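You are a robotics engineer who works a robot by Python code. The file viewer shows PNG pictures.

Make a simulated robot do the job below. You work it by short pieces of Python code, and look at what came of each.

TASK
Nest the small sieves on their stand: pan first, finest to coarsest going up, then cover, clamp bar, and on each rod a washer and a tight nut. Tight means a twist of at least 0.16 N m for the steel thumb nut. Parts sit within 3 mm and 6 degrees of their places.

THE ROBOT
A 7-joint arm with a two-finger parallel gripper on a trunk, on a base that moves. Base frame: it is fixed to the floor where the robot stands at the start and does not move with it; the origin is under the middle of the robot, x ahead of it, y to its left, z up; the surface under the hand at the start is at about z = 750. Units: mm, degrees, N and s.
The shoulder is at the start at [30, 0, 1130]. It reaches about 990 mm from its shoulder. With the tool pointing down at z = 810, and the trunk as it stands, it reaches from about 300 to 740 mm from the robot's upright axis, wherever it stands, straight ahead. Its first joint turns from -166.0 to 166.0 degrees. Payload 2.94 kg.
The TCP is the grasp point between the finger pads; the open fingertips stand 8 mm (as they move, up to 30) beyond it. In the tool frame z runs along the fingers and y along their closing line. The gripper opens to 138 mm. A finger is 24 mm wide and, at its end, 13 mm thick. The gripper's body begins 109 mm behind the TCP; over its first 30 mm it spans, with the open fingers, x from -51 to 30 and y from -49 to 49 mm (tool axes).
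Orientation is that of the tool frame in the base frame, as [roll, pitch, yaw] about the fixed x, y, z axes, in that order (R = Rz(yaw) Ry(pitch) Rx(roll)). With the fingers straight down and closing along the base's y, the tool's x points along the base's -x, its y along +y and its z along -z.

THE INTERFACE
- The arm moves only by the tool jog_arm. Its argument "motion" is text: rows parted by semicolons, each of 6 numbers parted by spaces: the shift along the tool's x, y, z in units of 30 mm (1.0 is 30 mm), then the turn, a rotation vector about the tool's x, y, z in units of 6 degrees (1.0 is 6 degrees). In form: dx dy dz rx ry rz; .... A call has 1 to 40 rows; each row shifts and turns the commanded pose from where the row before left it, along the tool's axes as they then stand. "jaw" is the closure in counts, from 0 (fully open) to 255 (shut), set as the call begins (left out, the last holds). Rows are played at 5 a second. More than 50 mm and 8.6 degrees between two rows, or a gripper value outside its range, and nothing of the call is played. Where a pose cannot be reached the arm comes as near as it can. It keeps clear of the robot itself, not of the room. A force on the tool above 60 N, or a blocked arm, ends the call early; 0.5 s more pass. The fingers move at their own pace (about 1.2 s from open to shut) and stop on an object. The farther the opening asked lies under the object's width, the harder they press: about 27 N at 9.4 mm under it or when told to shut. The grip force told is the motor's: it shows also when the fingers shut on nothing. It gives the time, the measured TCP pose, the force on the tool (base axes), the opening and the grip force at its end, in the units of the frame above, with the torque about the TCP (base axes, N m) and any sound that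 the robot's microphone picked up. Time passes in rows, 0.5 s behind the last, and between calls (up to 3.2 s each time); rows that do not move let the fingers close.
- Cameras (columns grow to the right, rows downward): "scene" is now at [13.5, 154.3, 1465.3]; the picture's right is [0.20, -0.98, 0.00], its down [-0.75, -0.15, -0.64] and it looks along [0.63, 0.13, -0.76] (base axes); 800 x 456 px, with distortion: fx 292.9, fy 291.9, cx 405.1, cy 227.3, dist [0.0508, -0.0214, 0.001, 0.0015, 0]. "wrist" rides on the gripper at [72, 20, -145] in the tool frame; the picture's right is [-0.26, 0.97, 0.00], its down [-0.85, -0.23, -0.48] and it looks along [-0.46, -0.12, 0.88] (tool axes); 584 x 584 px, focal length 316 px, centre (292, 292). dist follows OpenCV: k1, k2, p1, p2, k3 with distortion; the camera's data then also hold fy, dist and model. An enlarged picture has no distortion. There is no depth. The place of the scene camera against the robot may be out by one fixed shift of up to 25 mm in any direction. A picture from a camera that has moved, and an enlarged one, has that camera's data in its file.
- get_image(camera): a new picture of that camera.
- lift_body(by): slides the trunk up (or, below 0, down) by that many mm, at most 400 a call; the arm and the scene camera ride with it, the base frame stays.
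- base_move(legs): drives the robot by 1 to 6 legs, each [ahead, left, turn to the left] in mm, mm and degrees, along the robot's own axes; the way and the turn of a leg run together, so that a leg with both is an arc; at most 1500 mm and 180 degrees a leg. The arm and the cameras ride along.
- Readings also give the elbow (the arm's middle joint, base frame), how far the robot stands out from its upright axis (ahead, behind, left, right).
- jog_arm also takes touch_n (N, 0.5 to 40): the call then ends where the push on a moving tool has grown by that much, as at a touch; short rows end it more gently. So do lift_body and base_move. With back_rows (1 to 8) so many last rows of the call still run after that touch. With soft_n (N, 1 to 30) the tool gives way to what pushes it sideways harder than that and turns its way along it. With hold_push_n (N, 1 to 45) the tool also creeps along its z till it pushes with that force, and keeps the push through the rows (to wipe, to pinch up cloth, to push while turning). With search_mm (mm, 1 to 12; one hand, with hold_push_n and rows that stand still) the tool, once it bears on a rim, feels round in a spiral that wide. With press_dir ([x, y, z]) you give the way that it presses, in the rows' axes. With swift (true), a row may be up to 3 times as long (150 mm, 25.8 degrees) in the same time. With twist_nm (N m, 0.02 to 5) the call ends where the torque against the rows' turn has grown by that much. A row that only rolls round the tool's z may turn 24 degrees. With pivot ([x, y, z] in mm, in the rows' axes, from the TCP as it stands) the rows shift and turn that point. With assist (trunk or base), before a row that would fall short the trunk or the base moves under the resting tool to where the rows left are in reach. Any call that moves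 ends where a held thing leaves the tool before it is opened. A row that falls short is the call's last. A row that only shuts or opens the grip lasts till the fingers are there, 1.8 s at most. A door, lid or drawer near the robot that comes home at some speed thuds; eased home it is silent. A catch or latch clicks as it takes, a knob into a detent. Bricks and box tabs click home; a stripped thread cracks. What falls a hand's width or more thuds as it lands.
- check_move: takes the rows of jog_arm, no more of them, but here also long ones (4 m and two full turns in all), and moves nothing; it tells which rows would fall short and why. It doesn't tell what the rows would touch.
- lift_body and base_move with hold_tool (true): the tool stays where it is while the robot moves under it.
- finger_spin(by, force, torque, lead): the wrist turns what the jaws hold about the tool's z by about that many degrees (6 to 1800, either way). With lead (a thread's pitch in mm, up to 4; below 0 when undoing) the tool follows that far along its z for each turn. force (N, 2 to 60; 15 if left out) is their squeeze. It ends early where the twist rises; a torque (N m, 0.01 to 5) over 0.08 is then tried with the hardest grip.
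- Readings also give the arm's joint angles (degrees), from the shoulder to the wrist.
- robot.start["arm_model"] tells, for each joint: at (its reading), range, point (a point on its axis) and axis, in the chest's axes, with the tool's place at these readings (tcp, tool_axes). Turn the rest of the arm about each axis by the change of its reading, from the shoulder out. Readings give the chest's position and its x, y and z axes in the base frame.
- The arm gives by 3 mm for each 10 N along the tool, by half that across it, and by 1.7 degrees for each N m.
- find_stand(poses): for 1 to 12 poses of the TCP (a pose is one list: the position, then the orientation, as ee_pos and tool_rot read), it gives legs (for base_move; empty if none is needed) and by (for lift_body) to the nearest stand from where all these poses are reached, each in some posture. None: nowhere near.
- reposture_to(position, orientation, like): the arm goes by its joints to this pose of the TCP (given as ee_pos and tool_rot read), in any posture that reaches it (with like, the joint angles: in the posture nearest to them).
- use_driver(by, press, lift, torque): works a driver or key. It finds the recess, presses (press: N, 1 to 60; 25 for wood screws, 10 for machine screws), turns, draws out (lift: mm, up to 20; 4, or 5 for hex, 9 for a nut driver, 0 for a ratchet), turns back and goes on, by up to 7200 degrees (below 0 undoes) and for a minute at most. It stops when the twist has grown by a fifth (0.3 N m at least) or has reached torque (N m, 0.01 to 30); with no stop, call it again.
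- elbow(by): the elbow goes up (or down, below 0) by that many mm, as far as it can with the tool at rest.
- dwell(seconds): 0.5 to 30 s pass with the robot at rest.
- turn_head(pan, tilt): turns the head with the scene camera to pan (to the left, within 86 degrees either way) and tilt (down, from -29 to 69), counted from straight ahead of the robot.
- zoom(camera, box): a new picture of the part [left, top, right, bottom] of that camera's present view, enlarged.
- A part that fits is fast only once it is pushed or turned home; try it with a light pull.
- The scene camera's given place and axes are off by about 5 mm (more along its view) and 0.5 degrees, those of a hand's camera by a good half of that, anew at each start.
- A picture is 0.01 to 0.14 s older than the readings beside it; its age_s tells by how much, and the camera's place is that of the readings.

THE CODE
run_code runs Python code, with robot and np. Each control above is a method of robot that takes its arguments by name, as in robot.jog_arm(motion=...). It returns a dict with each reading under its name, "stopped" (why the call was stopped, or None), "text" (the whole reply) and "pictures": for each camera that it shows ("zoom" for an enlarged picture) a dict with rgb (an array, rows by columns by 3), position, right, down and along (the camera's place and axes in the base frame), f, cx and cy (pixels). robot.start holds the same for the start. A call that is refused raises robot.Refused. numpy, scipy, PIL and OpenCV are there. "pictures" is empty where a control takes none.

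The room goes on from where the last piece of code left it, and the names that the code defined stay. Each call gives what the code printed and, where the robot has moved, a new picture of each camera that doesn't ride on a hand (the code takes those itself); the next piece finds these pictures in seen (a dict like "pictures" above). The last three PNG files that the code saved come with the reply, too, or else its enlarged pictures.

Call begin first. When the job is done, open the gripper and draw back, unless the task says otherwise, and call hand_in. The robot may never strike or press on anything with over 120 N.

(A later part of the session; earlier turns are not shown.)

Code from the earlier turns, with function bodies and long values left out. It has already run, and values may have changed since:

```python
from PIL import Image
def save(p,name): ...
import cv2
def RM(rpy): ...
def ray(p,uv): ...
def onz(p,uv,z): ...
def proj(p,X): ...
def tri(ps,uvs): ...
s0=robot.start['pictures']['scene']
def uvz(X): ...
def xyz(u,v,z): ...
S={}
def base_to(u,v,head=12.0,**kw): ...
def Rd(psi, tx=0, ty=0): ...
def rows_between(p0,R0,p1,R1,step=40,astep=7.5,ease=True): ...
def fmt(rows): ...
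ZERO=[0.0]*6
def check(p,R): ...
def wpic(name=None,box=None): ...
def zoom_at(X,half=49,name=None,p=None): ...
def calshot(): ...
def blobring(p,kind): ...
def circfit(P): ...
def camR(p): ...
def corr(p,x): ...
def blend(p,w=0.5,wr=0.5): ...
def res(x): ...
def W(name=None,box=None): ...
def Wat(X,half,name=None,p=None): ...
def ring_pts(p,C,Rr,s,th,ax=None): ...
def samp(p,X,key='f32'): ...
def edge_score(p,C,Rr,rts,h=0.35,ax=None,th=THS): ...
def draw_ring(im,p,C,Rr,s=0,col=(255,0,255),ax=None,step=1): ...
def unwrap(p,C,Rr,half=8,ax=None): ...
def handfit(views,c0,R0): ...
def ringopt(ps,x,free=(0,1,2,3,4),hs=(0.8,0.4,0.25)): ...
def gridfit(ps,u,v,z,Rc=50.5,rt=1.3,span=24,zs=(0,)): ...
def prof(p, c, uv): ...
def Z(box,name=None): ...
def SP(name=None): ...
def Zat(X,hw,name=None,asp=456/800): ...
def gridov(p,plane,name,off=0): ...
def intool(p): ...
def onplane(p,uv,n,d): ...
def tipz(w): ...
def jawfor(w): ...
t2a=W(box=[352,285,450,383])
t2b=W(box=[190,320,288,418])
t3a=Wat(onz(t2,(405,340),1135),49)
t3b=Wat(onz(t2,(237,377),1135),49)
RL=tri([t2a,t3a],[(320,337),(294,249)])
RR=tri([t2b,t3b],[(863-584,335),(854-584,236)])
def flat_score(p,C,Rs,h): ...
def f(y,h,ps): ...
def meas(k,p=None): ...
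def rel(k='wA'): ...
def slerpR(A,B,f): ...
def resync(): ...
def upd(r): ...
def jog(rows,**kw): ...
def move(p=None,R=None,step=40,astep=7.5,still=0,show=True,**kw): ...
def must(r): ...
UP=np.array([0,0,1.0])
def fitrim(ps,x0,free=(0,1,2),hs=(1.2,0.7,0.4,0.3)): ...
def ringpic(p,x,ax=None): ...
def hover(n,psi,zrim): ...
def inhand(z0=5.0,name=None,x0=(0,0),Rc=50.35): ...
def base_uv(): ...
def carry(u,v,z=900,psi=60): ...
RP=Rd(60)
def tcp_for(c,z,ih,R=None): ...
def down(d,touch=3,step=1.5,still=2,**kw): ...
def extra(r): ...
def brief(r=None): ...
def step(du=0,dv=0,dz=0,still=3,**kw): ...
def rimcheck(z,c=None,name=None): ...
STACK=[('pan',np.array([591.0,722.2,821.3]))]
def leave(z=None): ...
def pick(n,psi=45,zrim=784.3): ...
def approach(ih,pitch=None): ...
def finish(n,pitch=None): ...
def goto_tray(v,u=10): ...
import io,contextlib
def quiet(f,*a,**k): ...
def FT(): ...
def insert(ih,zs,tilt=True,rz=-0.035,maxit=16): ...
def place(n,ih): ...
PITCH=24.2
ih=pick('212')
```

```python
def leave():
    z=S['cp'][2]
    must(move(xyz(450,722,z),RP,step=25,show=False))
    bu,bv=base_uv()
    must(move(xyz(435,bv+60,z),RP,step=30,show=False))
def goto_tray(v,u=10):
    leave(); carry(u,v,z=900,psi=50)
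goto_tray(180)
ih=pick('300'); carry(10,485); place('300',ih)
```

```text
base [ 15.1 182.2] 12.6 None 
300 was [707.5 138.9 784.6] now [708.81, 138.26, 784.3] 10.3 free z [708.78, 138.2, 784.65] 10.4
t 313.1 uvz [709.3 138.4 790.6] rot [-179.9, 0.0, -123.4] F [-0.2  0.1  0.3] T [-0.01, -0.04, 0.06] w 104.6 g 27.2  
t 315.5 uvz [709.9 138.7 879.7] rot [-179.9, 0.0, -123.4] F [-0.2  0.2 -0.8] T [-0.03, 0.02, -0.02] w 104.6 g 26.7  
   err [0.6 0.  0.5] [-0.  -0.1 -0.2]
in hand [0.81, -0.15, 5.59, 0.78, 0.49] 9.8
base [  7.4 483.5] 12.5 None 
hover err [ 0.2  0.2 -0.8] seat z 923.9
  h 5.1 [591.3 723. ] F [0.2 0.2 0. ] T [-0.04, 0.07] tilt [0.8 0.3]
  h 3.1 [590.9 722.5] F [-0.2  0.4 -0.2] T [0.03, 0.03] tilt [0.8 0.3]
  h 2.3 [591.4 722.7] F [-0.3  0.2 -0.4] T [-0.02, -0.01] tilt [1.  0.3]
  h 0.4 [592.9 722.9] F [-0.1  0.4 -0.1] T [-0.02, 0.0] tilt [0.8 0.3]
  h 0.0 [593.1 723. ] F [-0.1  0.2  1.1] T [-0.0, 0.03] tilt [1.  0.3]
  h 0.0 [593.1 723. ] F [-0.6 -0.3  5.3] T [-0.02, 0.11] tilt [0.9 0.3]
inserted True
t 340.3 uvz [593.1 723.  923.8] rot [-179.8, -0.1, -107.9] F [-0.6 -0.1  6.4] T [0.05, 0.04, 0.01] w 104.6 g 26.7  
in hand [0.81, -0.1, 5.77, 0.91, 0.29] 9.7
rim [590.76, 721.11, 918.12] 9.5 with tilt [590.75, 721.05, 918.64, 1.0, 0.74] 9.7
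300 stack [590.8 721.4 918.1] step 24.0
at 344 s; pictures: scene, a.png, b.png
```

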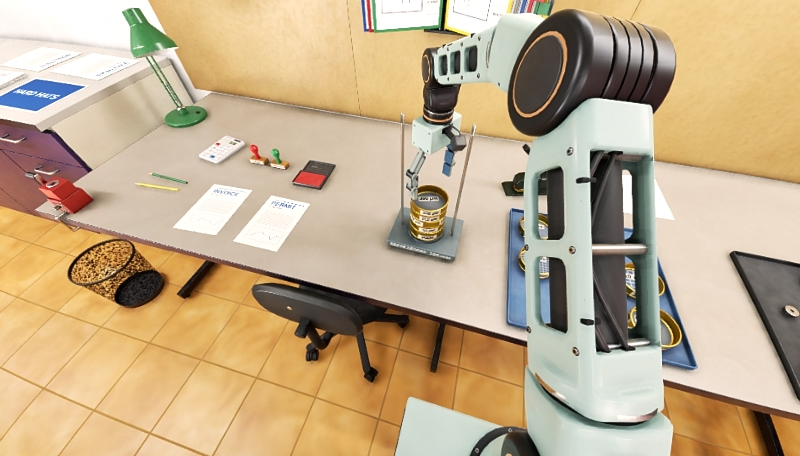

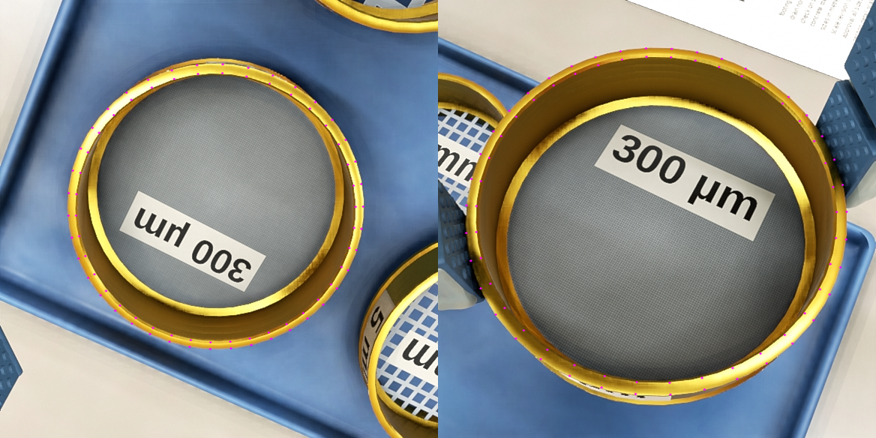

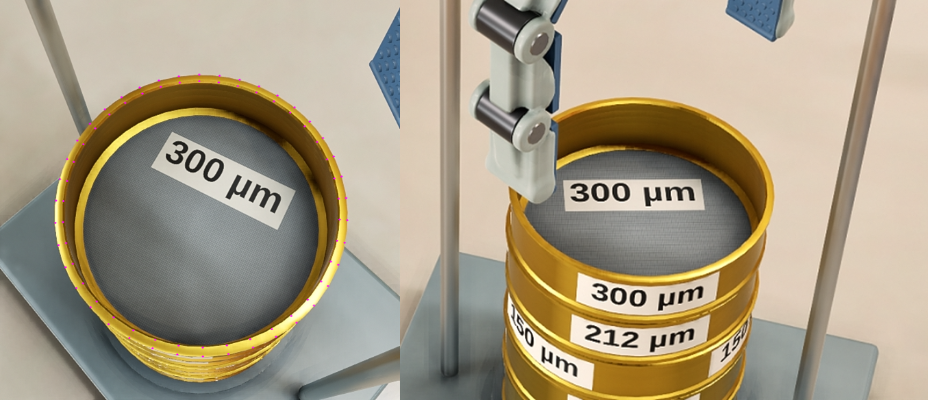

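```python
goto_tray(-300)
ih=pick('425'); carry(10,485); place('425',ih)
```

```text
base [   8.6 -295.8] 12.5 None 
425 was [ 702.6 -357.1  783.7] now [702.01, -355.71, 784.3] 9.9 free z [701.96, -355.89, 785.26] 10.4
t 363.0 uvz [ 701.7 -356.2  789.4] rot [179.9, 0.1, -123.0] F [ 0.1 -0.3  0.4] T [-0.02, -0.03, -0.02] w 104.8 g 27.1  
t 365.3 uvz [ 702.  -356.3  878.8] rot [179.9, 0.0, -123.0] F [-0.4  0.2 -1.1] T [-0.0, -0.01, -0.02] w 104.8 g 26.4  
   err [ 0.2 -0.6 -0.5] [ 0.   0.1 -0. ]
in hand [-0.15, -0.06, 3.88, 0.89, 0.31] 9.9
base [ 13.2 485.4] 12.3 None 
hover err [ 0.4  1.5 -1.6] seat z 946.2
  h 6.2 [591.3 722. ] F [-0.2 -0.5 -0.2] T [-0.01, 0.01] tilt [0.8 0.2]
  h 2.4 [590.8 722.5] F [-0.3 -0.   0. ] T [0.0, 0.0] tilt [0.9 0.2]
  h 3.3 [590.5 722. ] F [ 0.1 -0.3 -0.1] T [-0.01, -0.02] tilt [0.9 0.2]
  h 1.6 [590.5 723. ] F [-0.1 -0.1 -0.2] T [0.01, -0.02] tilt [0.8 0.1]
  h -0.0 [591.7 720.8] F [ 0.2 -0.8  1.8] T [0.05, 0.04] tilt [0.7 0.2]
  h -0.1 [591.6 720.9] F [ 0.4 -1.   5.1] T [0.06, 0.14] tilt [0.8 0.1]
inserted True
t 394.7 uvz [591.6 720.9 946.1] rot [179.9, -0.1, -107.9] F [ 0.2 -0.8  6.5] T [0.02, 0.16, -0.01] w 104.8 g 26.6  
in hand [-0.02, -0.01, 4.08, 0.77, 0.07] 9.7
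rim [591.18, 722.44, 942.06] 9.4 with tilt [591.13, 722.39, 942.45, 0.75, 0.93] 9.6
425 stack [591.  721.9 942.1] step 23.9
at 398 s; pictures: scene, a.png, b.png
```

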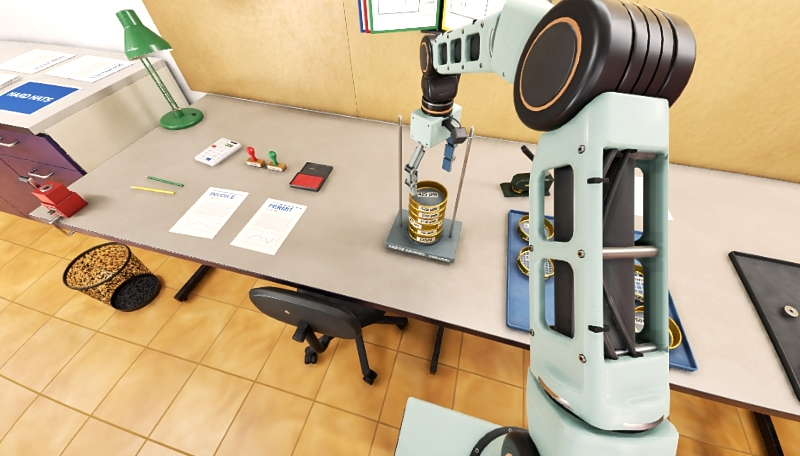

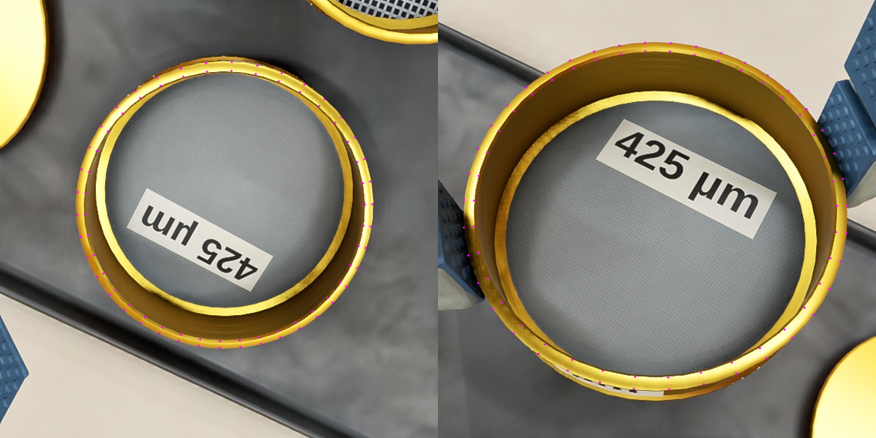

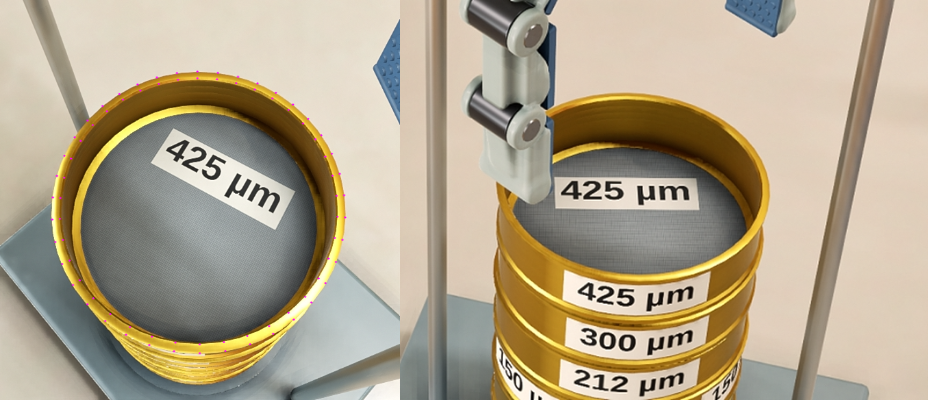

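```python
PITCH=24.05
leave()
must(move(xyz(445,300,900),Rd(45),show=False))
ih=pick('600'); place('600',ih)
```

```text
600 was [452.1 133.2 784.9] now [453.01, 131.95, 784.3] 9.9 free z [452.96, 131.8, 785.37] 10.6
t 410.7 uvz [452.  132.6 789.8] rot [-179.8, 0.2, -123.2] F [ 0.1 -0.5  0.6] T [-0.02, -0.03, 0.01] w 104.7 g 26.9  
t 413.0 uvz [452.4 132.9 879.1] rot [-179.8, 0.2, -123.2] F [-0.3 -0.2 -0.9] T [-0.0, -0.01, -0.02] w 104.7 g 26.7  
   err [-0.1  0.9 -0.3] [-0.  -0.2 -0.1]
in hand [-0.31, -0.26, 5.2, 0.74, 0.9] 10.3
hover err [-0.4  0.1 -0.2] seat z 971.3
  h 5.8 [590.6 721.3] F [ 0.2  0.2 -0.1] T [-0.0, -0.01] tilt [1.  0.4]
  h 1.8 [590.7 720.9] F [-0.6  0.4  0.2] T [-0.03, -0.01] tilt [1.  0.4]
  h 1.2 [590.6 721.9] F [ 0.2  0.1 -0.4] T [0.02, -0.01] tilt [1.  0.3]
  h -0.0 [590.8 721.3] F [-0.4  0.2  0. ] T [-0.01, -0.02] tilt [1.  0.4]
  h -0.5 [590.8 721.4] F [-0.3  0.7  2. ] T [-0.03, -0.09] tilt [1.  0.5]
  h 0.7 [590.3 722.4] F [1.  2.1 7. ] T [0.01, -0.05] tilt [1.1 0.3]
inserted True
t 435.1 uvz [590.2 722.3 972. ] rot [-179.8, 0.3, -107.8] F [1.2 1.8 6.6] T [0.03, -0.03, 0.04] w 104.7 g 27.1  
in hand [-0.32, -0.23, 5.23, 1.04, 0.4] 9.9
rim [590.52, 722.82, 965.45] 9.6 with tilt [590.5, 722.77, 965.81, 0.75, 0.72] 9.8
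600 stack [590.8 722.4 965.5] step 23.4
at 439 s; pictures: scene, a.png, b.png
```

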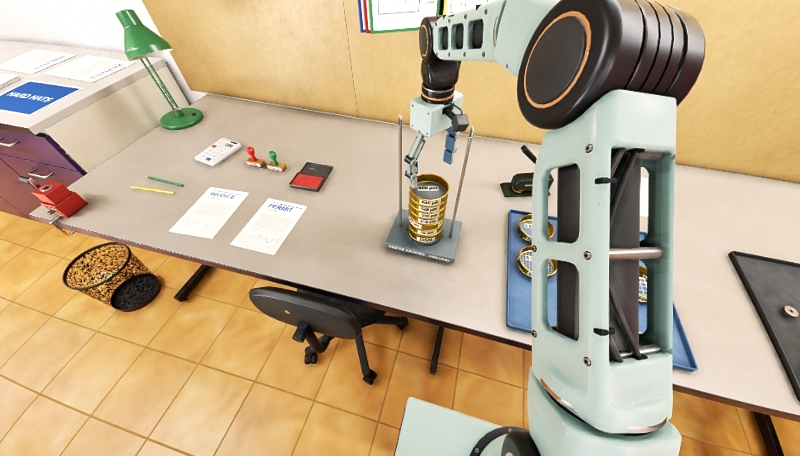

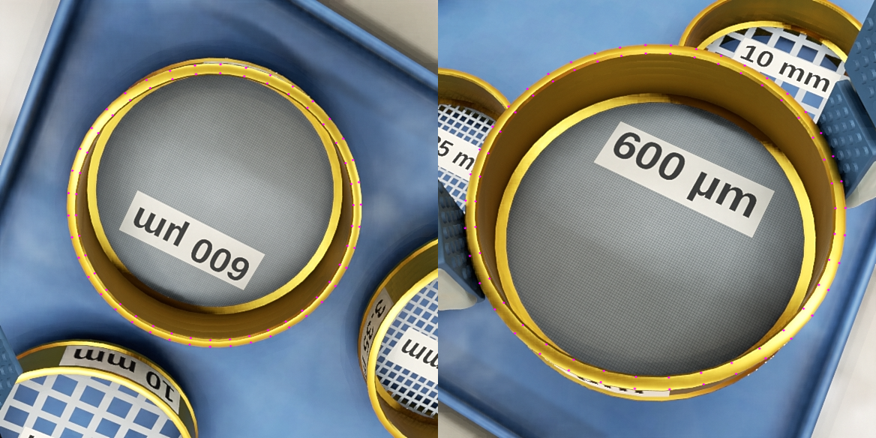

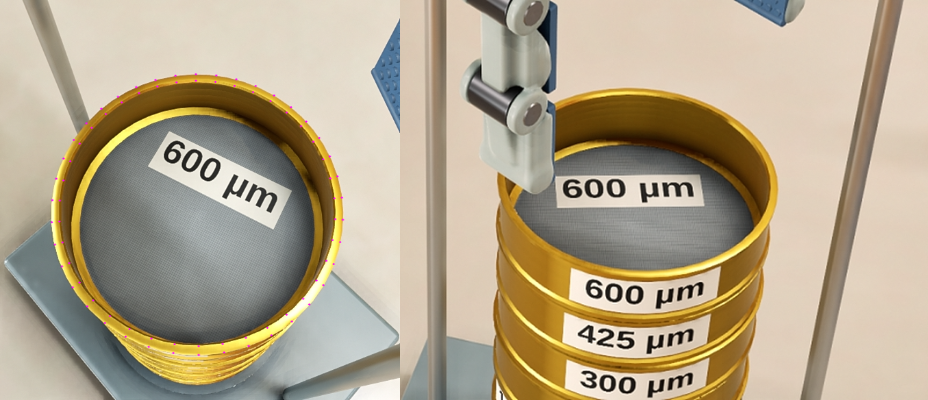

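```python
sp=SP(); print('seal base',uvz(onz(s0,(306,187),750)),uvz(onz(s0,(347,178),750)),'handle tip',uvz(tri([s0,t_] ,[(298,139),(523,148)])) if (t_:=sp) else '')
STACK[-1][1][2]=965.9
leave()
must(move(xyz(480,420,900),Rd(45),show=False))
print(check(xyz(701,394,790),Rd(45)))
```

```text
seal base [840.9 499.4 750. ] [890.  358.5 750. ] handle tip [894.1 494.5 910. ]
every row is in reach
at 445 s; pictures: scene
```

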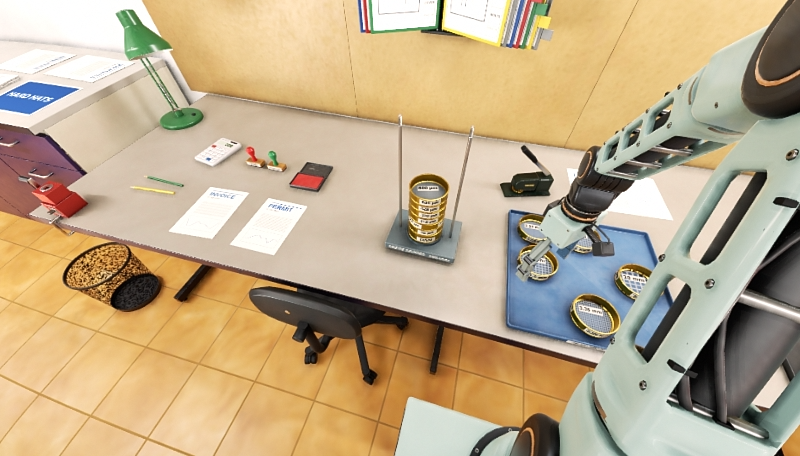

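```python
ih=pick('1.18'); must(move(xyz(500,420,930),Rd(50),step=30,show=False)); place('1.18',ih)
```

```text
1.18 was [701.4 394.4 784.5] now [701.9, 394.51, 784.3] 9.6 free z [701.84, 394.3, 785.77] 10.2
t 451.0 uvz [702.  394.9 788.5] rot [179.9, -0.1, -123.2] F [-0.   0.2  0.7] T [0.0, 0.02, 0.0] w 104.8 g 27.3  
t 453.2 uvz [701.2 392.8 879.8] rot [179.9, -0.1, -123.2] F [ 0.  -0.2 -1. ] T [-0.03, 0.01, 0.01] w 104.8 g 26.5  
   err [-0.9 -1.5  0.7] [ 0.   0.1 -0.1]
in hand [0.11, -0.09, 4.89, 0.62, 0.29] 9.6
hover err [ 0.5  1.3 -1.3] seat z 994.8
  h 6.5 [589.7 723.8] F [-0.1  0.2 -0.1] T [0.01, -0.0] tilt [0.8 0.2]
  h 2.4 [589.7 722.1] F [ 0.1  0.3 -0.1] T [0.03, -0.02] tilt [0.8 0.2]
  h 2.2 [588.9 722.7] F [ 0.1 -0.2 -0. ] T [0.01, 0.02] tilt [0.8 0.1]
  h 0.5 [589.8 723.4] F [ 0.2  0.3 -0.1] T [-0.03, 0.03] tilt [0.8 0.2]
  h -0.1 [589.7 723.4] F [ 0.1 -0.2  1.3] T [0.02, 0.08] tilt [0.9 0.1]
  h -0.2 [589.7 723.4] F [0.4 0.3 5.3] T [0.06, 0.11] tilt [0.9 0.2]
inserted True
t 475.9 uvz [589.7 723.3 994.6] rot [179.9, 0.1, -107.9] F [ 0.2 -0.   6.3] T [0.05, 0.16, -0.04] w 104.8 g 27.1  
in hand [0.29, 0.08, 3.92, 0.92, 0.05] 9.8
rim [590.46, 723.09, 989.18] 9.0 with tilt [590.4, 723.04, 989.72, 0.86, 0.91] 9.2
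1.18 stack [590.6 722.7 989.2] step 23.3
at 479 s; pictures: scene, a.png, b.png
```

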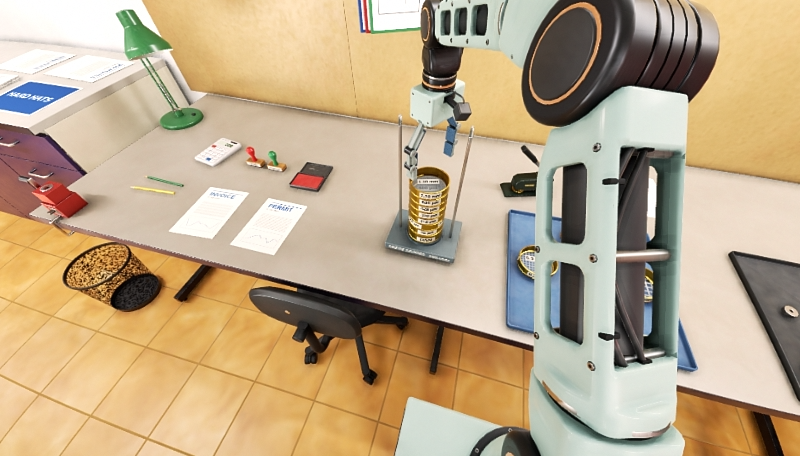

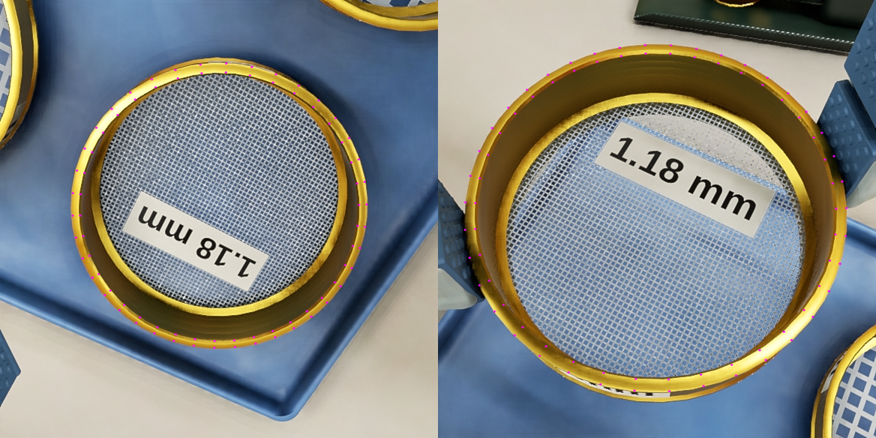

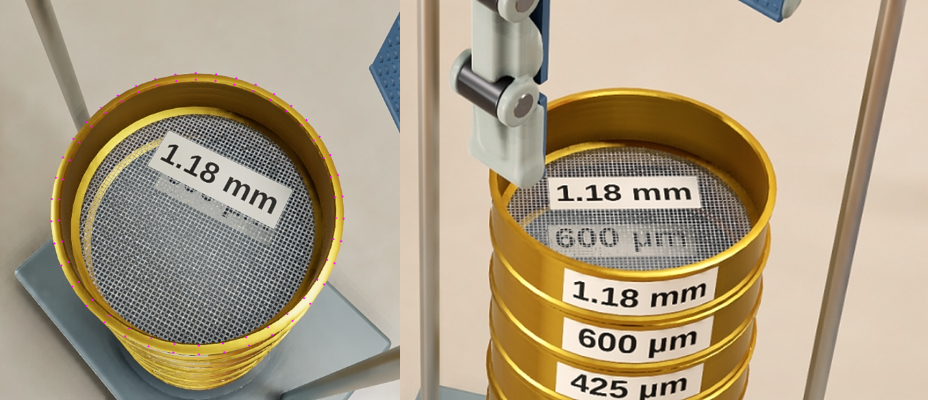

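```python
STACK[-1][1][2]=989.8
goto_tray(-250)
ih=pick('2mm'); carry(10,485); place('2mm',ih)
```

```text
base [  10.2 -246.4] 12.2 None 
2mm was [ 578.6 -359.   784.1] now [578.85, -359.03, 784.3] 10.6 free z [578.81, -359.1, 784.74] 10.7
t 497.9 uvz [ 577.5 -359.7  787.7] rot [179.7, 0.2, -123.0] F [ 0.2 -0.2  0.5] T [0.01, -0.0, -0.02] w 103.1 g 26.9  
t 500.1 uvz [ 579.  -358.   878.8] rot [179.7, 0.1, -123.0] F [ 0.1 -0.1 -0.7] T [0.02, 0.02, -0.03] w 103.1 g 26.4  
   err [ 0.3  0.4 -0.4] [0.2 0.1 0. ]
in hand [-0.44, -0.09, 3.87, 0.59, 0.51] 10.2
base [ 11.8 489. ] 12.2 None 
hover err [-0.6  1.4  0.4] seat z 1017.7
  h 5.4 [590.2 722.4] F [-0.6 -0.2  0.3] T [0.03, 0.0] tilt [ 0.9 -0. ]
  h 4.1 [590.  721.6] F [-0.3  0.3 -0.1] T [0.02, 0.03] tilt [ 0.9 -0. ]
  h 1.0 [589.2 721.2] F [-0.2 -0.1 -0.2] T [-0.01, -0.02] tilt [ 1. -0.]
  h 0.5 [590.1 722.2] F [-0.1 -0.2  0. ] T [0.0, 0.01] tilt [0.9 0. ]
  h -0.0 [590.3 722.3] F [-0.  -0.3  2.2] T [0.14, 0.05] tilt [ 0.9 -0. ]
  h 0.5 [588.4 721.8] F [ 0.4 -0.1  5.6] T [0.14, 0.12] tilt [ 1. -0.]
inserted True
t 529.5 uvz [ 588.4  721.8 1018.2] rot [179.9, 0.1, -107.9] F [ 0.3 -0.5  6.3] T [0.11, 0.22, 0.0] w 103.1 g 26.3  
in hand [0.23, 0.52, 3.75, 0.98, -0.24] 9.7
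rim [589.55, 722.59, 1014.03] 9.1 with tilt [589.49, 722.48, 1014.65, 0.81, 0.76] 9.5
2mm stack [ 590.1  722.7 1014. ] step 24.2
at 533 s; pictures: scene, a.png, b.png
```

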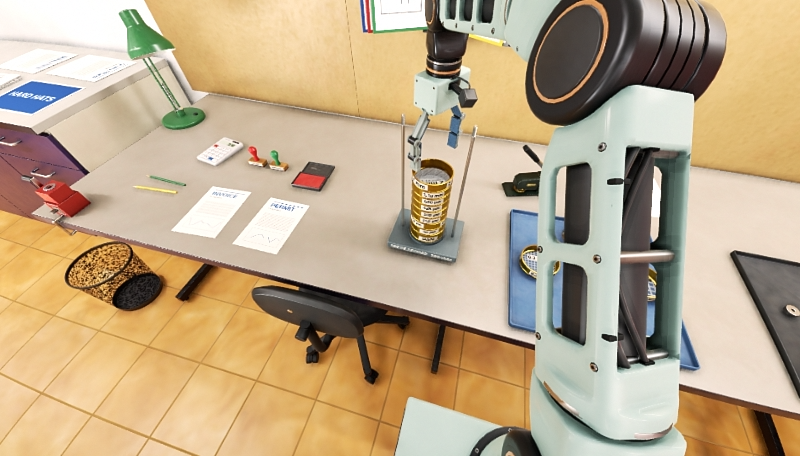

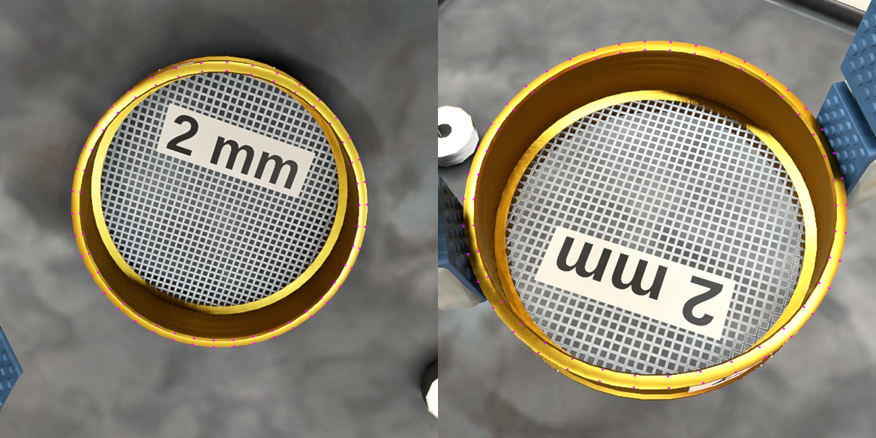

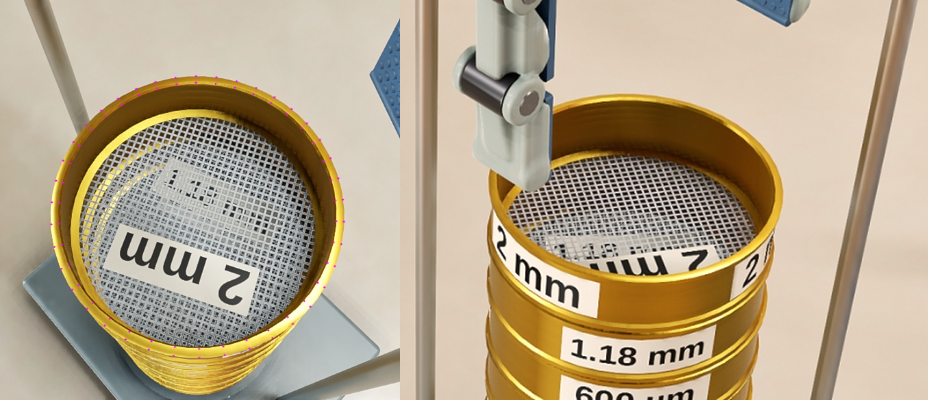

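```python
AXIS=np.array([590.9,721.9])
def recentre(): STACK[-1][1][:2]=0.6*STACK[-1][1][:2]+0.4*AXIS
recentre(); leave()
must(move(xyz(445,330,900),Rd(45),show=False))
ih=pick('3.35'); place('3.35',ih)
```

```text
3.35 was [449.4 261.1 786.5] now [449.82, 260.46, 784.3] 10.3 free z [449.78, 260.41, 784.72] 10.4
t 544.9 uvz [448.  260.9 788.9] rot [179.8, -0.1, -123.1] F [ 0.2 -0.   0.5] T [0.03, -0.01, -0.01] w 104.7 g 27.0  
t 547.1 uvz [449.2 259.9 878.8] rot [179.9, -0.1, -123.1] F [ 0.   0.3 -0.8] T [-0.03, -0.03, -0.04] w 104.7 g 26.7  
   err [ 0.3 -0.6  0.2] [ 0.   0.1 -0.1]
in hand [0.13, -0.16, 4.15, 0.47, 0.61] 10.6
hover err [ 1.7 -0.6 -1.5] seat z 1042.2
  h 5.1 [589.9 722.8] F [ 0.  -0.4  0.2] T [-0.0, -0.02] tilt [0.7 0. ]
  h 3.1 [592.  722.7] F [-0.5 -0.7  0.1] T [-0.01, -0.02] tilt [ 0.7 -0.1]
  h 1.0 [590.5 722. ] F [-0.2 -0.4 -0.1] T [0.02, 0.04] tilt [0.7 0.1]
  h 0.3 [590.7 723. ] F [-0.5 -0.2  0.1] T [0.0, 0.0] tilt [ 0.7 -0.1]
  h -0.6 [590.5 722.5] F [-0.3 -0.5  2.4] T [-0.05, 0.02] tilt [ 0.8 -0. ]
  h -0.7 [590.5 722.5] F [ 0.3 -0.3  5.7] T [0.01, 0.06] tilt [ 0.8 -0. ]
inserted True
t 568.3 uvz [ 590.5  722.5 1041.5] rot [179.8, 0.1, -108.0] F [ 0.4 -0.   6.6] T [0.06, 0.08, 0.04] w 104.7 g 26.7  
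in hand [0.19, -0.13, 4.07, 0.89, -0.05] 9.7
rim [591.19, 723.38, 1037.4] 9.3 with tilt [591.15, 723.27, 1037.83, 0.83, 0.7] 9.6
3.35 stack [ 590.8  722.9 1037.4] step 23.4
at 572 s; pictures: scene, a.png, b.png
```

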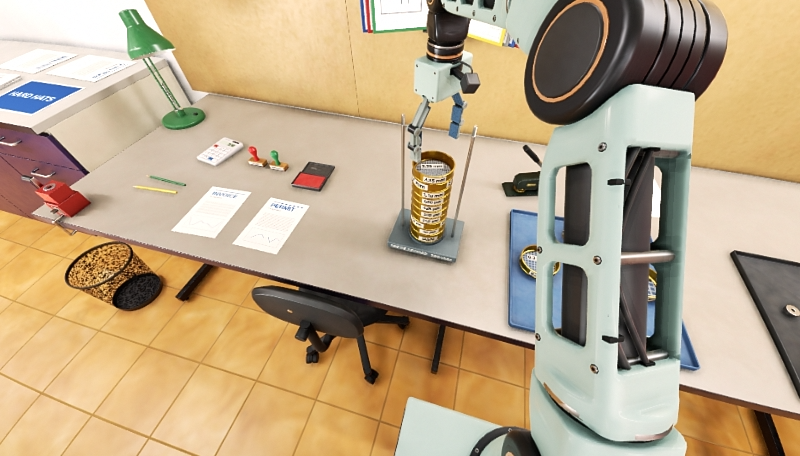

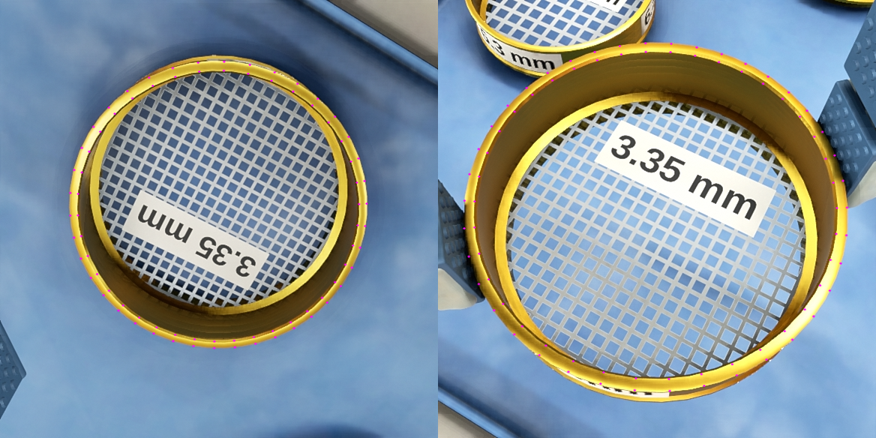

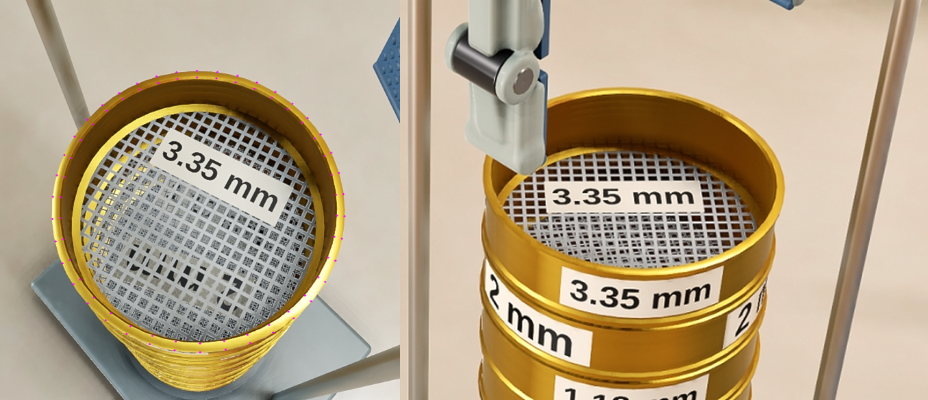

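```python
STACK[-1][1][2]=1037.7; recentre()
goto_tray(300)
ih=pick('5'); carry(10,485); place('5',ih)
```

```text
base [  6.4 302. ] 12.1 None 
5 was [704.4 266.6 784.6] now [704.67, 267.31, 784.3] 10.1 free z [704.66, 267.16, 785.3] 10.5
t 587.1 uvz [705.5 268.1 788.8] rot [-179.9, 0.0, -122.9] F [ 0.2 -0.2  0.4] T [0.0, 0.0, 0.0] w 104.7 g 27.4  
t 589.3 uvz [705.5 267.7 878.8] rot [-179.9, 0.0, -122.9] F [-0.  -0.3 -0.9] T [-0.01, 0.01, -0.01] w 104.7 g 26.7  
   err [ 0.5 -0.  -0.4] [-0.  -0.   0.1]
in hand [1.01, -0.13, 3.94, 0.75, 0.39] 9.8
base [ 13.  486.8] 12.0 None 
hover err [0.8 1.5 0. ] seat z 1065.7
  h 5.5 [592.2 724.7] F [0.1 0.4 0.1] T [0.03, 0.0] tilt [0.7 0.2]
  h 4.4 [590.6 722.7] F [-0.2  0.4  0.1] T [0.02, -0.0] tilt [0.8 0.3]
  h 2.9 [591.1 723.4] F [ 0.1  0.2 -0.1] T [-0.03, 0.03] tilt [0.8 0.2]
  h -0.7 [591.2 723.6] F [0.1 0.1 0.4] T [0.01, -0.01] tilt [0.8 0.2]
  h -0.9 [591.2 723.6] F [0.7 0.4 3. ] T [0.04, 0.11] tilt [0.8 0.2]
inserted True
t 613.8 uvz [ 591.1  723.6 1064.8] rot [180.0, 0.1, -108.1] F [ 1.  -0.2  6.2] T [0.09, 0.18, -0.01] w 104.7 g 26.7  
in hand [1.14, 0.01, 4.12, 0.91, 0.22] 9.7
rim [591.45, 722.7, 1061.6] 9.3 with tilt [592.09, 722.6, 1060.02, -0.24, -0.62] 9.3
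5 stack [ 591.1  722.6 1061.6] step 23.9
at 617 s; pictures: scene, a.png, b.png
```

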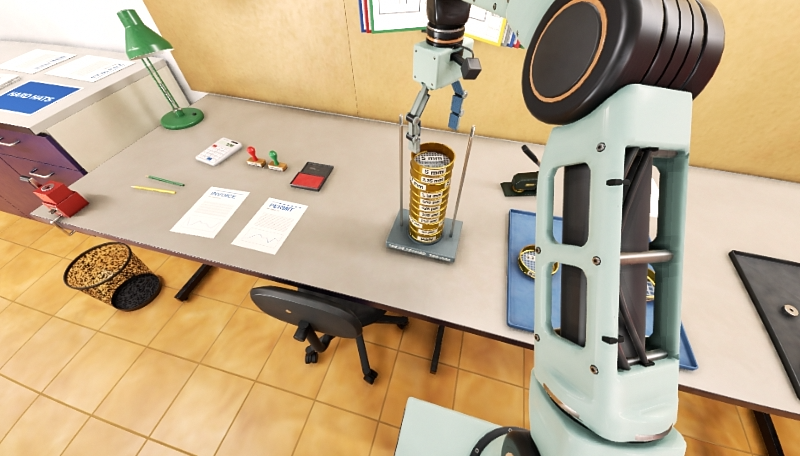

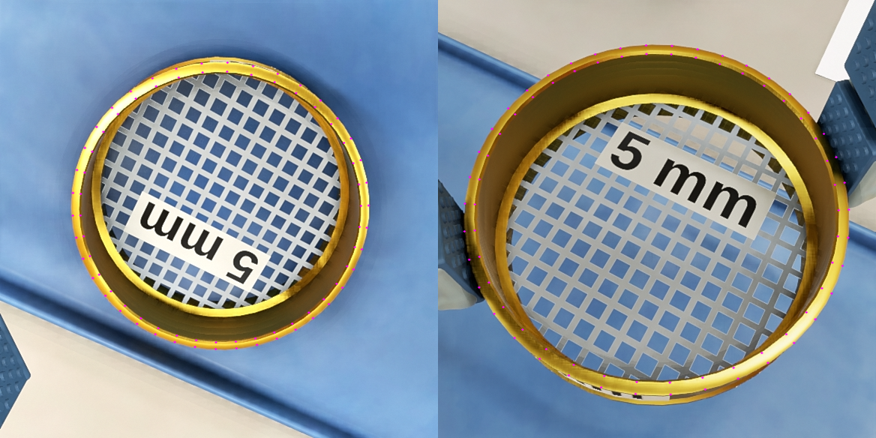

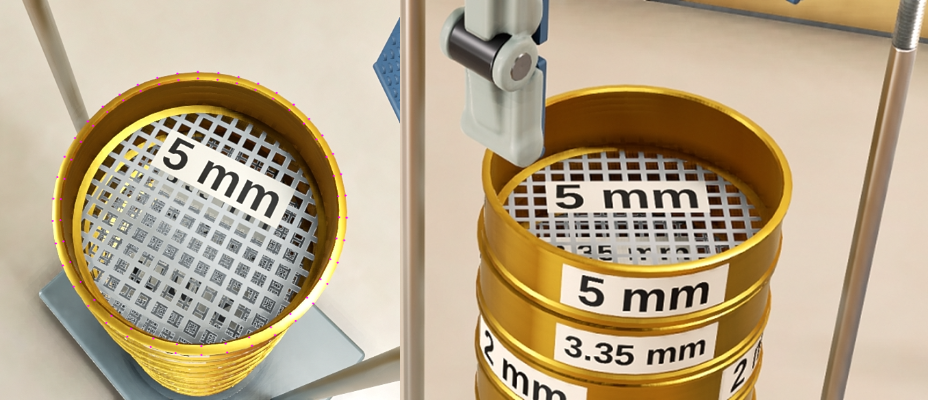

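```python
recentre(); leave()
must(move(xyz(470,420,900),Rd(45),show=False))
ih=pick('6.3'); must(move(xyz(470,430,950),Rd(50),step=30,show=False)); place('6.3',ih)
```

```text
6.3 was [573.3 391.1 785.2] now [572.85, 390.87, 784.3] 9.9 free z [572.82, 390.74, 785.08] 10.3
t 629.1 uvz [573.5 389.7 788.4] rot [-179.9, 0.1, -122.9] F [-0.3  0.3  0.3] T [-0.01, -0.02, -0.03] w 104.5 g 26.5  
t 631.3 uvz [575.9 390.1 880. ] rot [-179.9, 0.1, -122.9] F [-0.5  0.3 -0.9] T [0.02, 0.02, 0.0] w 104.5 g 27.0  
   err [ 2.8 -0.8  0.6] [ 0.  -0.1  0.1]
in hand [-0.55, -0.22, 4.27, 0.69, 0.68] 9.8
hover err [ 1.1  0.8 -0.8] seat z 1089.9
  h 5.5 [590.7 721.5] F [ 0.2 -0.3 -0. ] T [-0.03, 0.01] tilt [0.9 0.4]
  h 3.4 [590.9 722. ] F [ 0.4 -0.3  0.1] T [0.02, 0.03] tilt [0.8 0.3]
  h 2.2 [591.  722.5] F [ 0.4 -0.2 -0.1] T [-0.02, 0.0] tilt [0.9 0.4]
  h 0.6 [591. 723.] F [-0.2 -0.1 -0.2] T [0.0, 0.0] tilt [0.8 0.4]
  h 0.2 [590.6 722.1] F [-0.3 -0.2  3. ] T [-0.04, 0.05] tilt [0.9 0.3]
inserted True
t 652.3 uvz [ 590.5  722.1 1090.1] rot [-179.8, 0.2, -108.2] F [0.4 0.1 6.3] T [0.06, 0.07, 0.01] w 104.5 g 27.2  
in hand [-0.57, -0.19, 4.37, 0.91, 0.45] 9.9
rim [590.87, 722.54, 1085.27] 9.4 with tilt [590.81, 722.48, 1086.0, 0.74, 0.79] 9.8
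6.3 stack [ 591.   722.4 1085.3] step 23.7
at 655 s; pictures: scene, a.png, b.png
```

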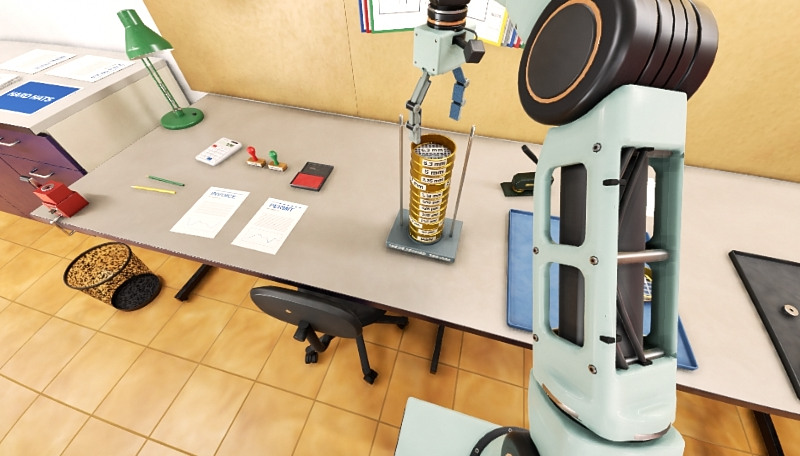

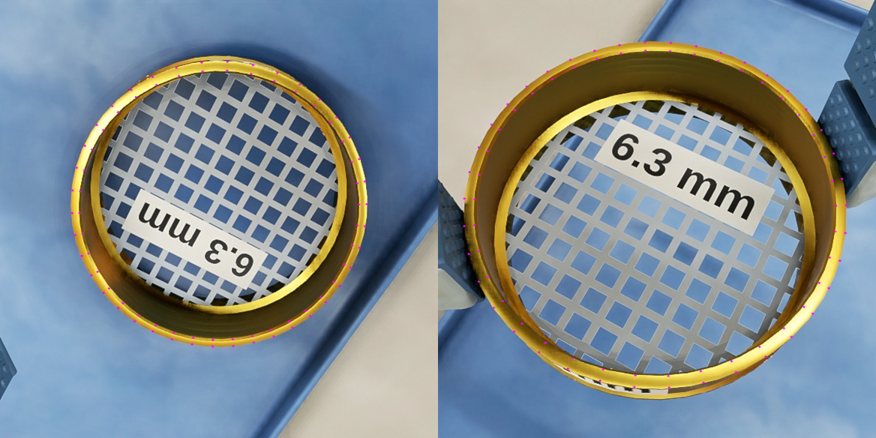

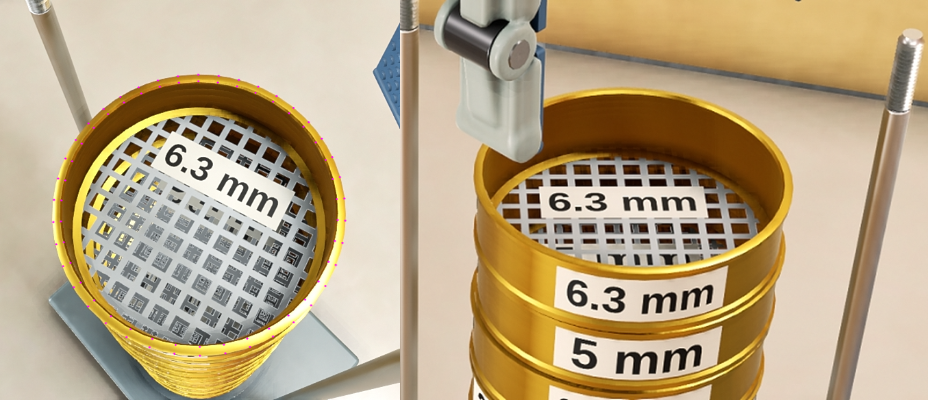

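```python
STACK[-1][1][2]=1085.6; recentre(); leave()
must(move(xyz(470,330,900),Rd(45),show=False))
ih=pick('10'); must(move(xyz(470,330,950),Rd(50),step=30,show=False)); place('10',ih)
```

```text
10 was [579.2 138.4 787.7] now [580.22, 135.74, 784.3] 9.9 free z [580.17, 135.61, 785.43] 10.5
t 668.6 uvz [580.1 136.3 788.4] rot [180.0, -0.2, -123.3] F [ 0.1 -0.1  0.5] T [0.04, -0.02, 0.01] w 104.9 g 27.1  
t 670.9 uvz [580.8 136.  878.2] rot [-179.9, -0.2, -123.3] F [-0.   0.3 -0.7] T [0.02, 0.03, 0.05] w 104.9 g 27.4  
   err [ 0.4  0.3 -0.7] [-0.2  0.  -0.2]
in hand [0.4, -0.45, 3.89, 0.74, 1.3] 10.0
hover err [-0.2 -1.5  0.8] seat z 1113.5
  h 5.3 [589.5 721.5] F [ 0.  -0.  -0.5] T [-0.01, 0.02] tilt [0.6 0.1]
  h 3.2 [589.4 722. ] F [ 0.1 -0.  -0.2] T [-0.03, 0.01] tilt [0.6 0.1]
  h 1.1 [590.1 722.1] F [-0.4  0.1  0.2] T [0.03, -0.01] tilt [0.6 0.1]
  h -0.2 [590.2 722.4] F [0.6 0.2 0.8] T [0.04, 0.02] tilt [0.9 0.1]
  h -0.5 [590.2 722.3] F [0.5 0.3 3. ] T [0.01, 0.12] tilt [1.1 0. ]
  h -0.5 [590.1 722.3] F [1.2 0.1 5.6] T [0.02, 0.11] tilt [1.2 0. ]
inserted True
t 694.5 uvz [ 590.   722.2 1113. ] rot [179.8, 0.5, -108.0] F [1.3 0.3 6.6] T [0.05, 0.18, 0.01] w 104.9 g 26.8  
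in hand [0.41, -0.16, 4.08, 1.24, 0.04] 10.0
rim [589.53, 721.93, 1109.44] 9.0 with tilt [590.06, 721.82, 1108.46, -0.16, -0.44] 9.0
10 stack [ 590.2  722.1 1109.4] step 23.8
at 698 s; pictures: scene, a.png, b.png
```

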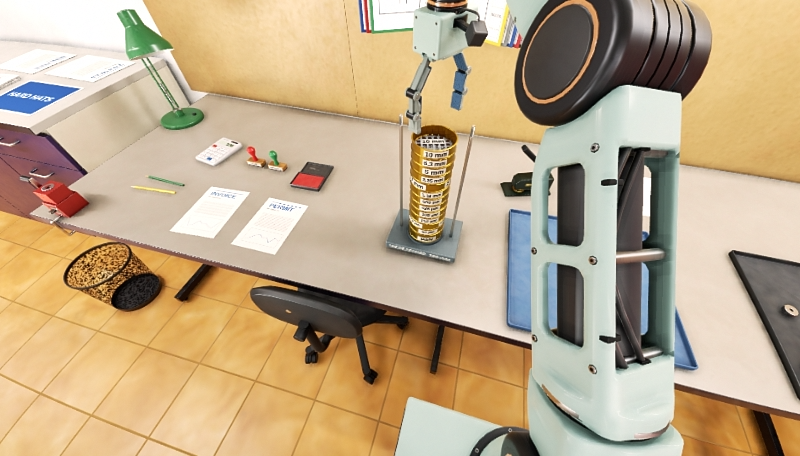

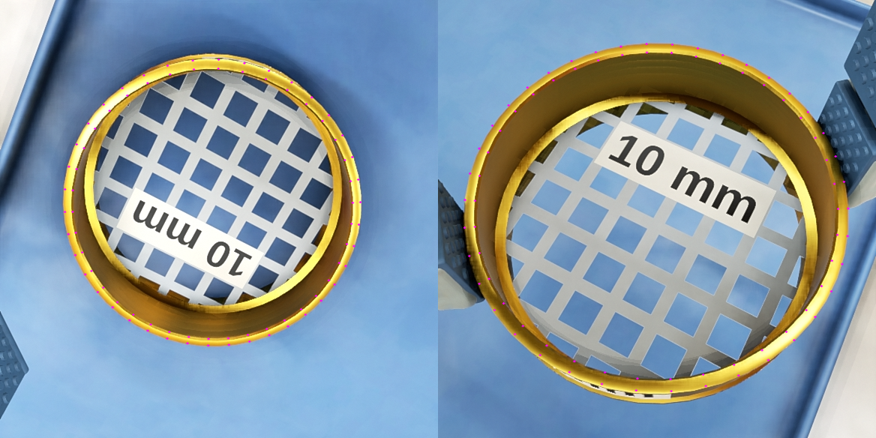

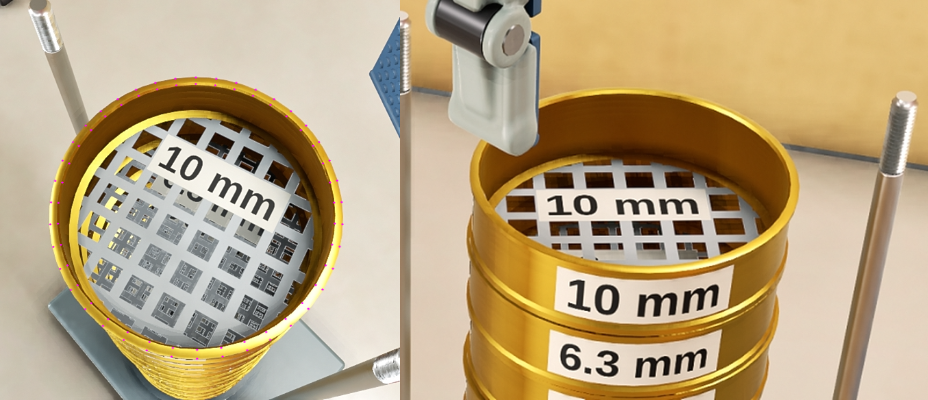

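```python
must(move(S['cp']+UP*30,RP,show=False))
r=upd(robot.lift_body(by=90,hold_tool=True)); brief(); print(r['trunk travel left (down, up)'],r['chest position'])
RV=[]
for (u,v,z,psi) in [(590,722,1205,60),(590,722,1205,0),(540,722,1205,0),(590,740,1205,-50)]:
    must(move(xyz(u,v,z),Rd(psi),still=2,show=False,jaw=0))
    p=W(); RV.append((p,Wat(RL,49,p=p),Wat(RR,49,p=p),Wat(xyz(590,722,1110),105,p=p)))
ims=[]
for p,a,b,c in RV:
    col=[]
    for q,X in ((a,RL),(b,RR)):
        uv=proj(q,X); x0,y0=int(np.clip(uv[0]-100,0,384)),int(np.clip(uv[1]-100,0,384)); q['o']=(x0,y0)
        im=q['rgb'].copy(); cv2.drawMarker(im,(int(uv[0]),int(uv[1])),(255,0,0),cv2.MARKER_CROSS,8,1); col.append(cv2.resize(im[y0:y0+200,x0:x0+200],(300,300),interpolation=cv2.INTER_CUBIC))
    ims.append(np.vstack(col))
Image.fromarray(np.hstack(ims)).save('a.png')
```

```text
t 700.8 uvz [ 588.8  723.1 1200. ] rot [-179.8, -0.4, -108.3] F [-0.6 -0.2  0.5] T [-0.05, 0.0, 0.01] w 118.5 g 0.0  
[-440.0, 13.0] [-89.5, 479.5, 1217.7]
at 708 s; pictures: scene, a.png
```

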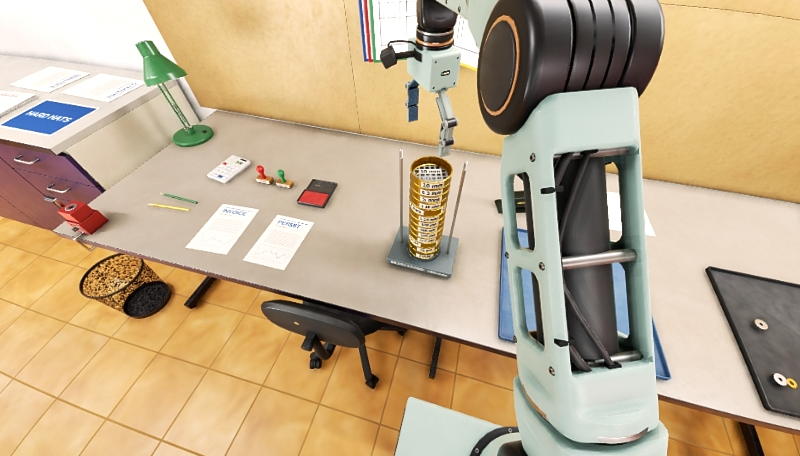

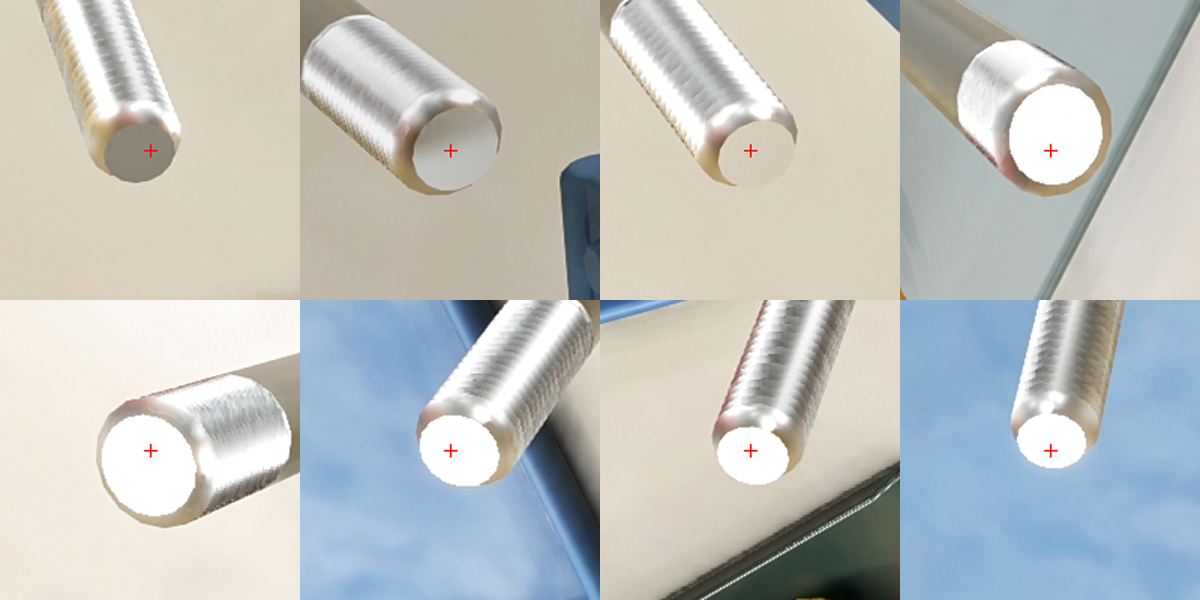

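```python
Lp=[(139,152),(156,149),(157,154),(156,134)]; Rp=[(148,165),(159,151),(153,156),(152,141)]
uL=[np.array(v[1]['o'])+np.array(c)/1.5+0.3 for v,c in zip(RV,Lp)]; uR=[np.array(v[2]['o'])+np.array(c)/1.5+0.3 for v,c in zip(RV,Rp)]
RL2=tri([v[1] for v in RV]+[t2a,t3a],uL+[(320,337),(294,249)]); RR2=tri([v[2] for v in RV]+[t2b,t3b],uR+[(279,335),(270,236)])
print(uvz(RL2),uvz(RR2),np.linalg.norm(RL2-RR2),uvz((RL2+RR2)/2))
for v,a,b in zip(RV,uL,uR):
    A=uvz(onz(v[1],a,1149));B=uvz(onz(v[2],b,1149)); y,sc=fitrim([v[3]],[590.5,722,1109.5],free=(0,1))
    print(A,B,np.linalg.norm(A-B).round(2),'rim-mid',(y[:2]-(A+B)[:2]/2).round(2).tolist())
RL,RR=RL2,RR2
must(move(xyz(450,700,1205),Rd(0),show=False))
must(move(xyz(435,545,1100),Rd(0),show=False))
r=upd(robot.lift_body(by=-90)); 
carry(10,-420,z=900,psi=0)
must(move(xyz(690,-485,860),Rd(0),still=2))
cv1=Wat(xyz(703,-487,770),90,'a.png')
must(move(xyz(610,-485,830),Rd(0,0,-25),still=2))
cv2_=Wat(xyz(703,-487,770),80,'b.png')
```

```text
[ 592.7  800.4 1148.3] [ 589.4  643.1 1148.5] 157.29345482682047 [ 591.1  721.7 1148.4]
[ 593.   799.6 1149. ] [ 589.9  643.4 1149. ] 156.23 rim-mid [-0.45, 0.1]
[ 592.3  800.4 1149. ] [ 589.2  643.6 1149. ] 156.78 rim-mid [-0.82, 0.44]
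[ 592.8  800.4 1149. ] [ 589.6  643.  1149. ] 157.43 rim-mid [-1.39, 0.56]
[ 592.1  800.9 1149. ] [ 588.8  644.2 1149. ] 156.75 rim-mid [-0.44, 0.94]
base [  13.5 -415.5] 12.4 None 
t 725.2 uvz [ 689.5 -485.3  862.8] rot [-179.9, -0.3, -167.9] F [ 0.3 -0.2  0.1] T [0.0, -0.03, 0.0] w 138.2 g 0.1  
   err [-0.5 -0.3  2.8] [-0.1  0.3  0.1]
t 726.7 uvz [ 609.4 -484.9  829.4] rot [179.7, 25.1, -168.3] F [-0.3  0.1 -0.6] T [-0.04, -0.0, 0.01] w 138.2 g 0.1  
   err [-0.6  0.1 -0.6] [ 0.3 -0.1 -0.2]
at 727 s; pictures: scene, a.png, b.png
```

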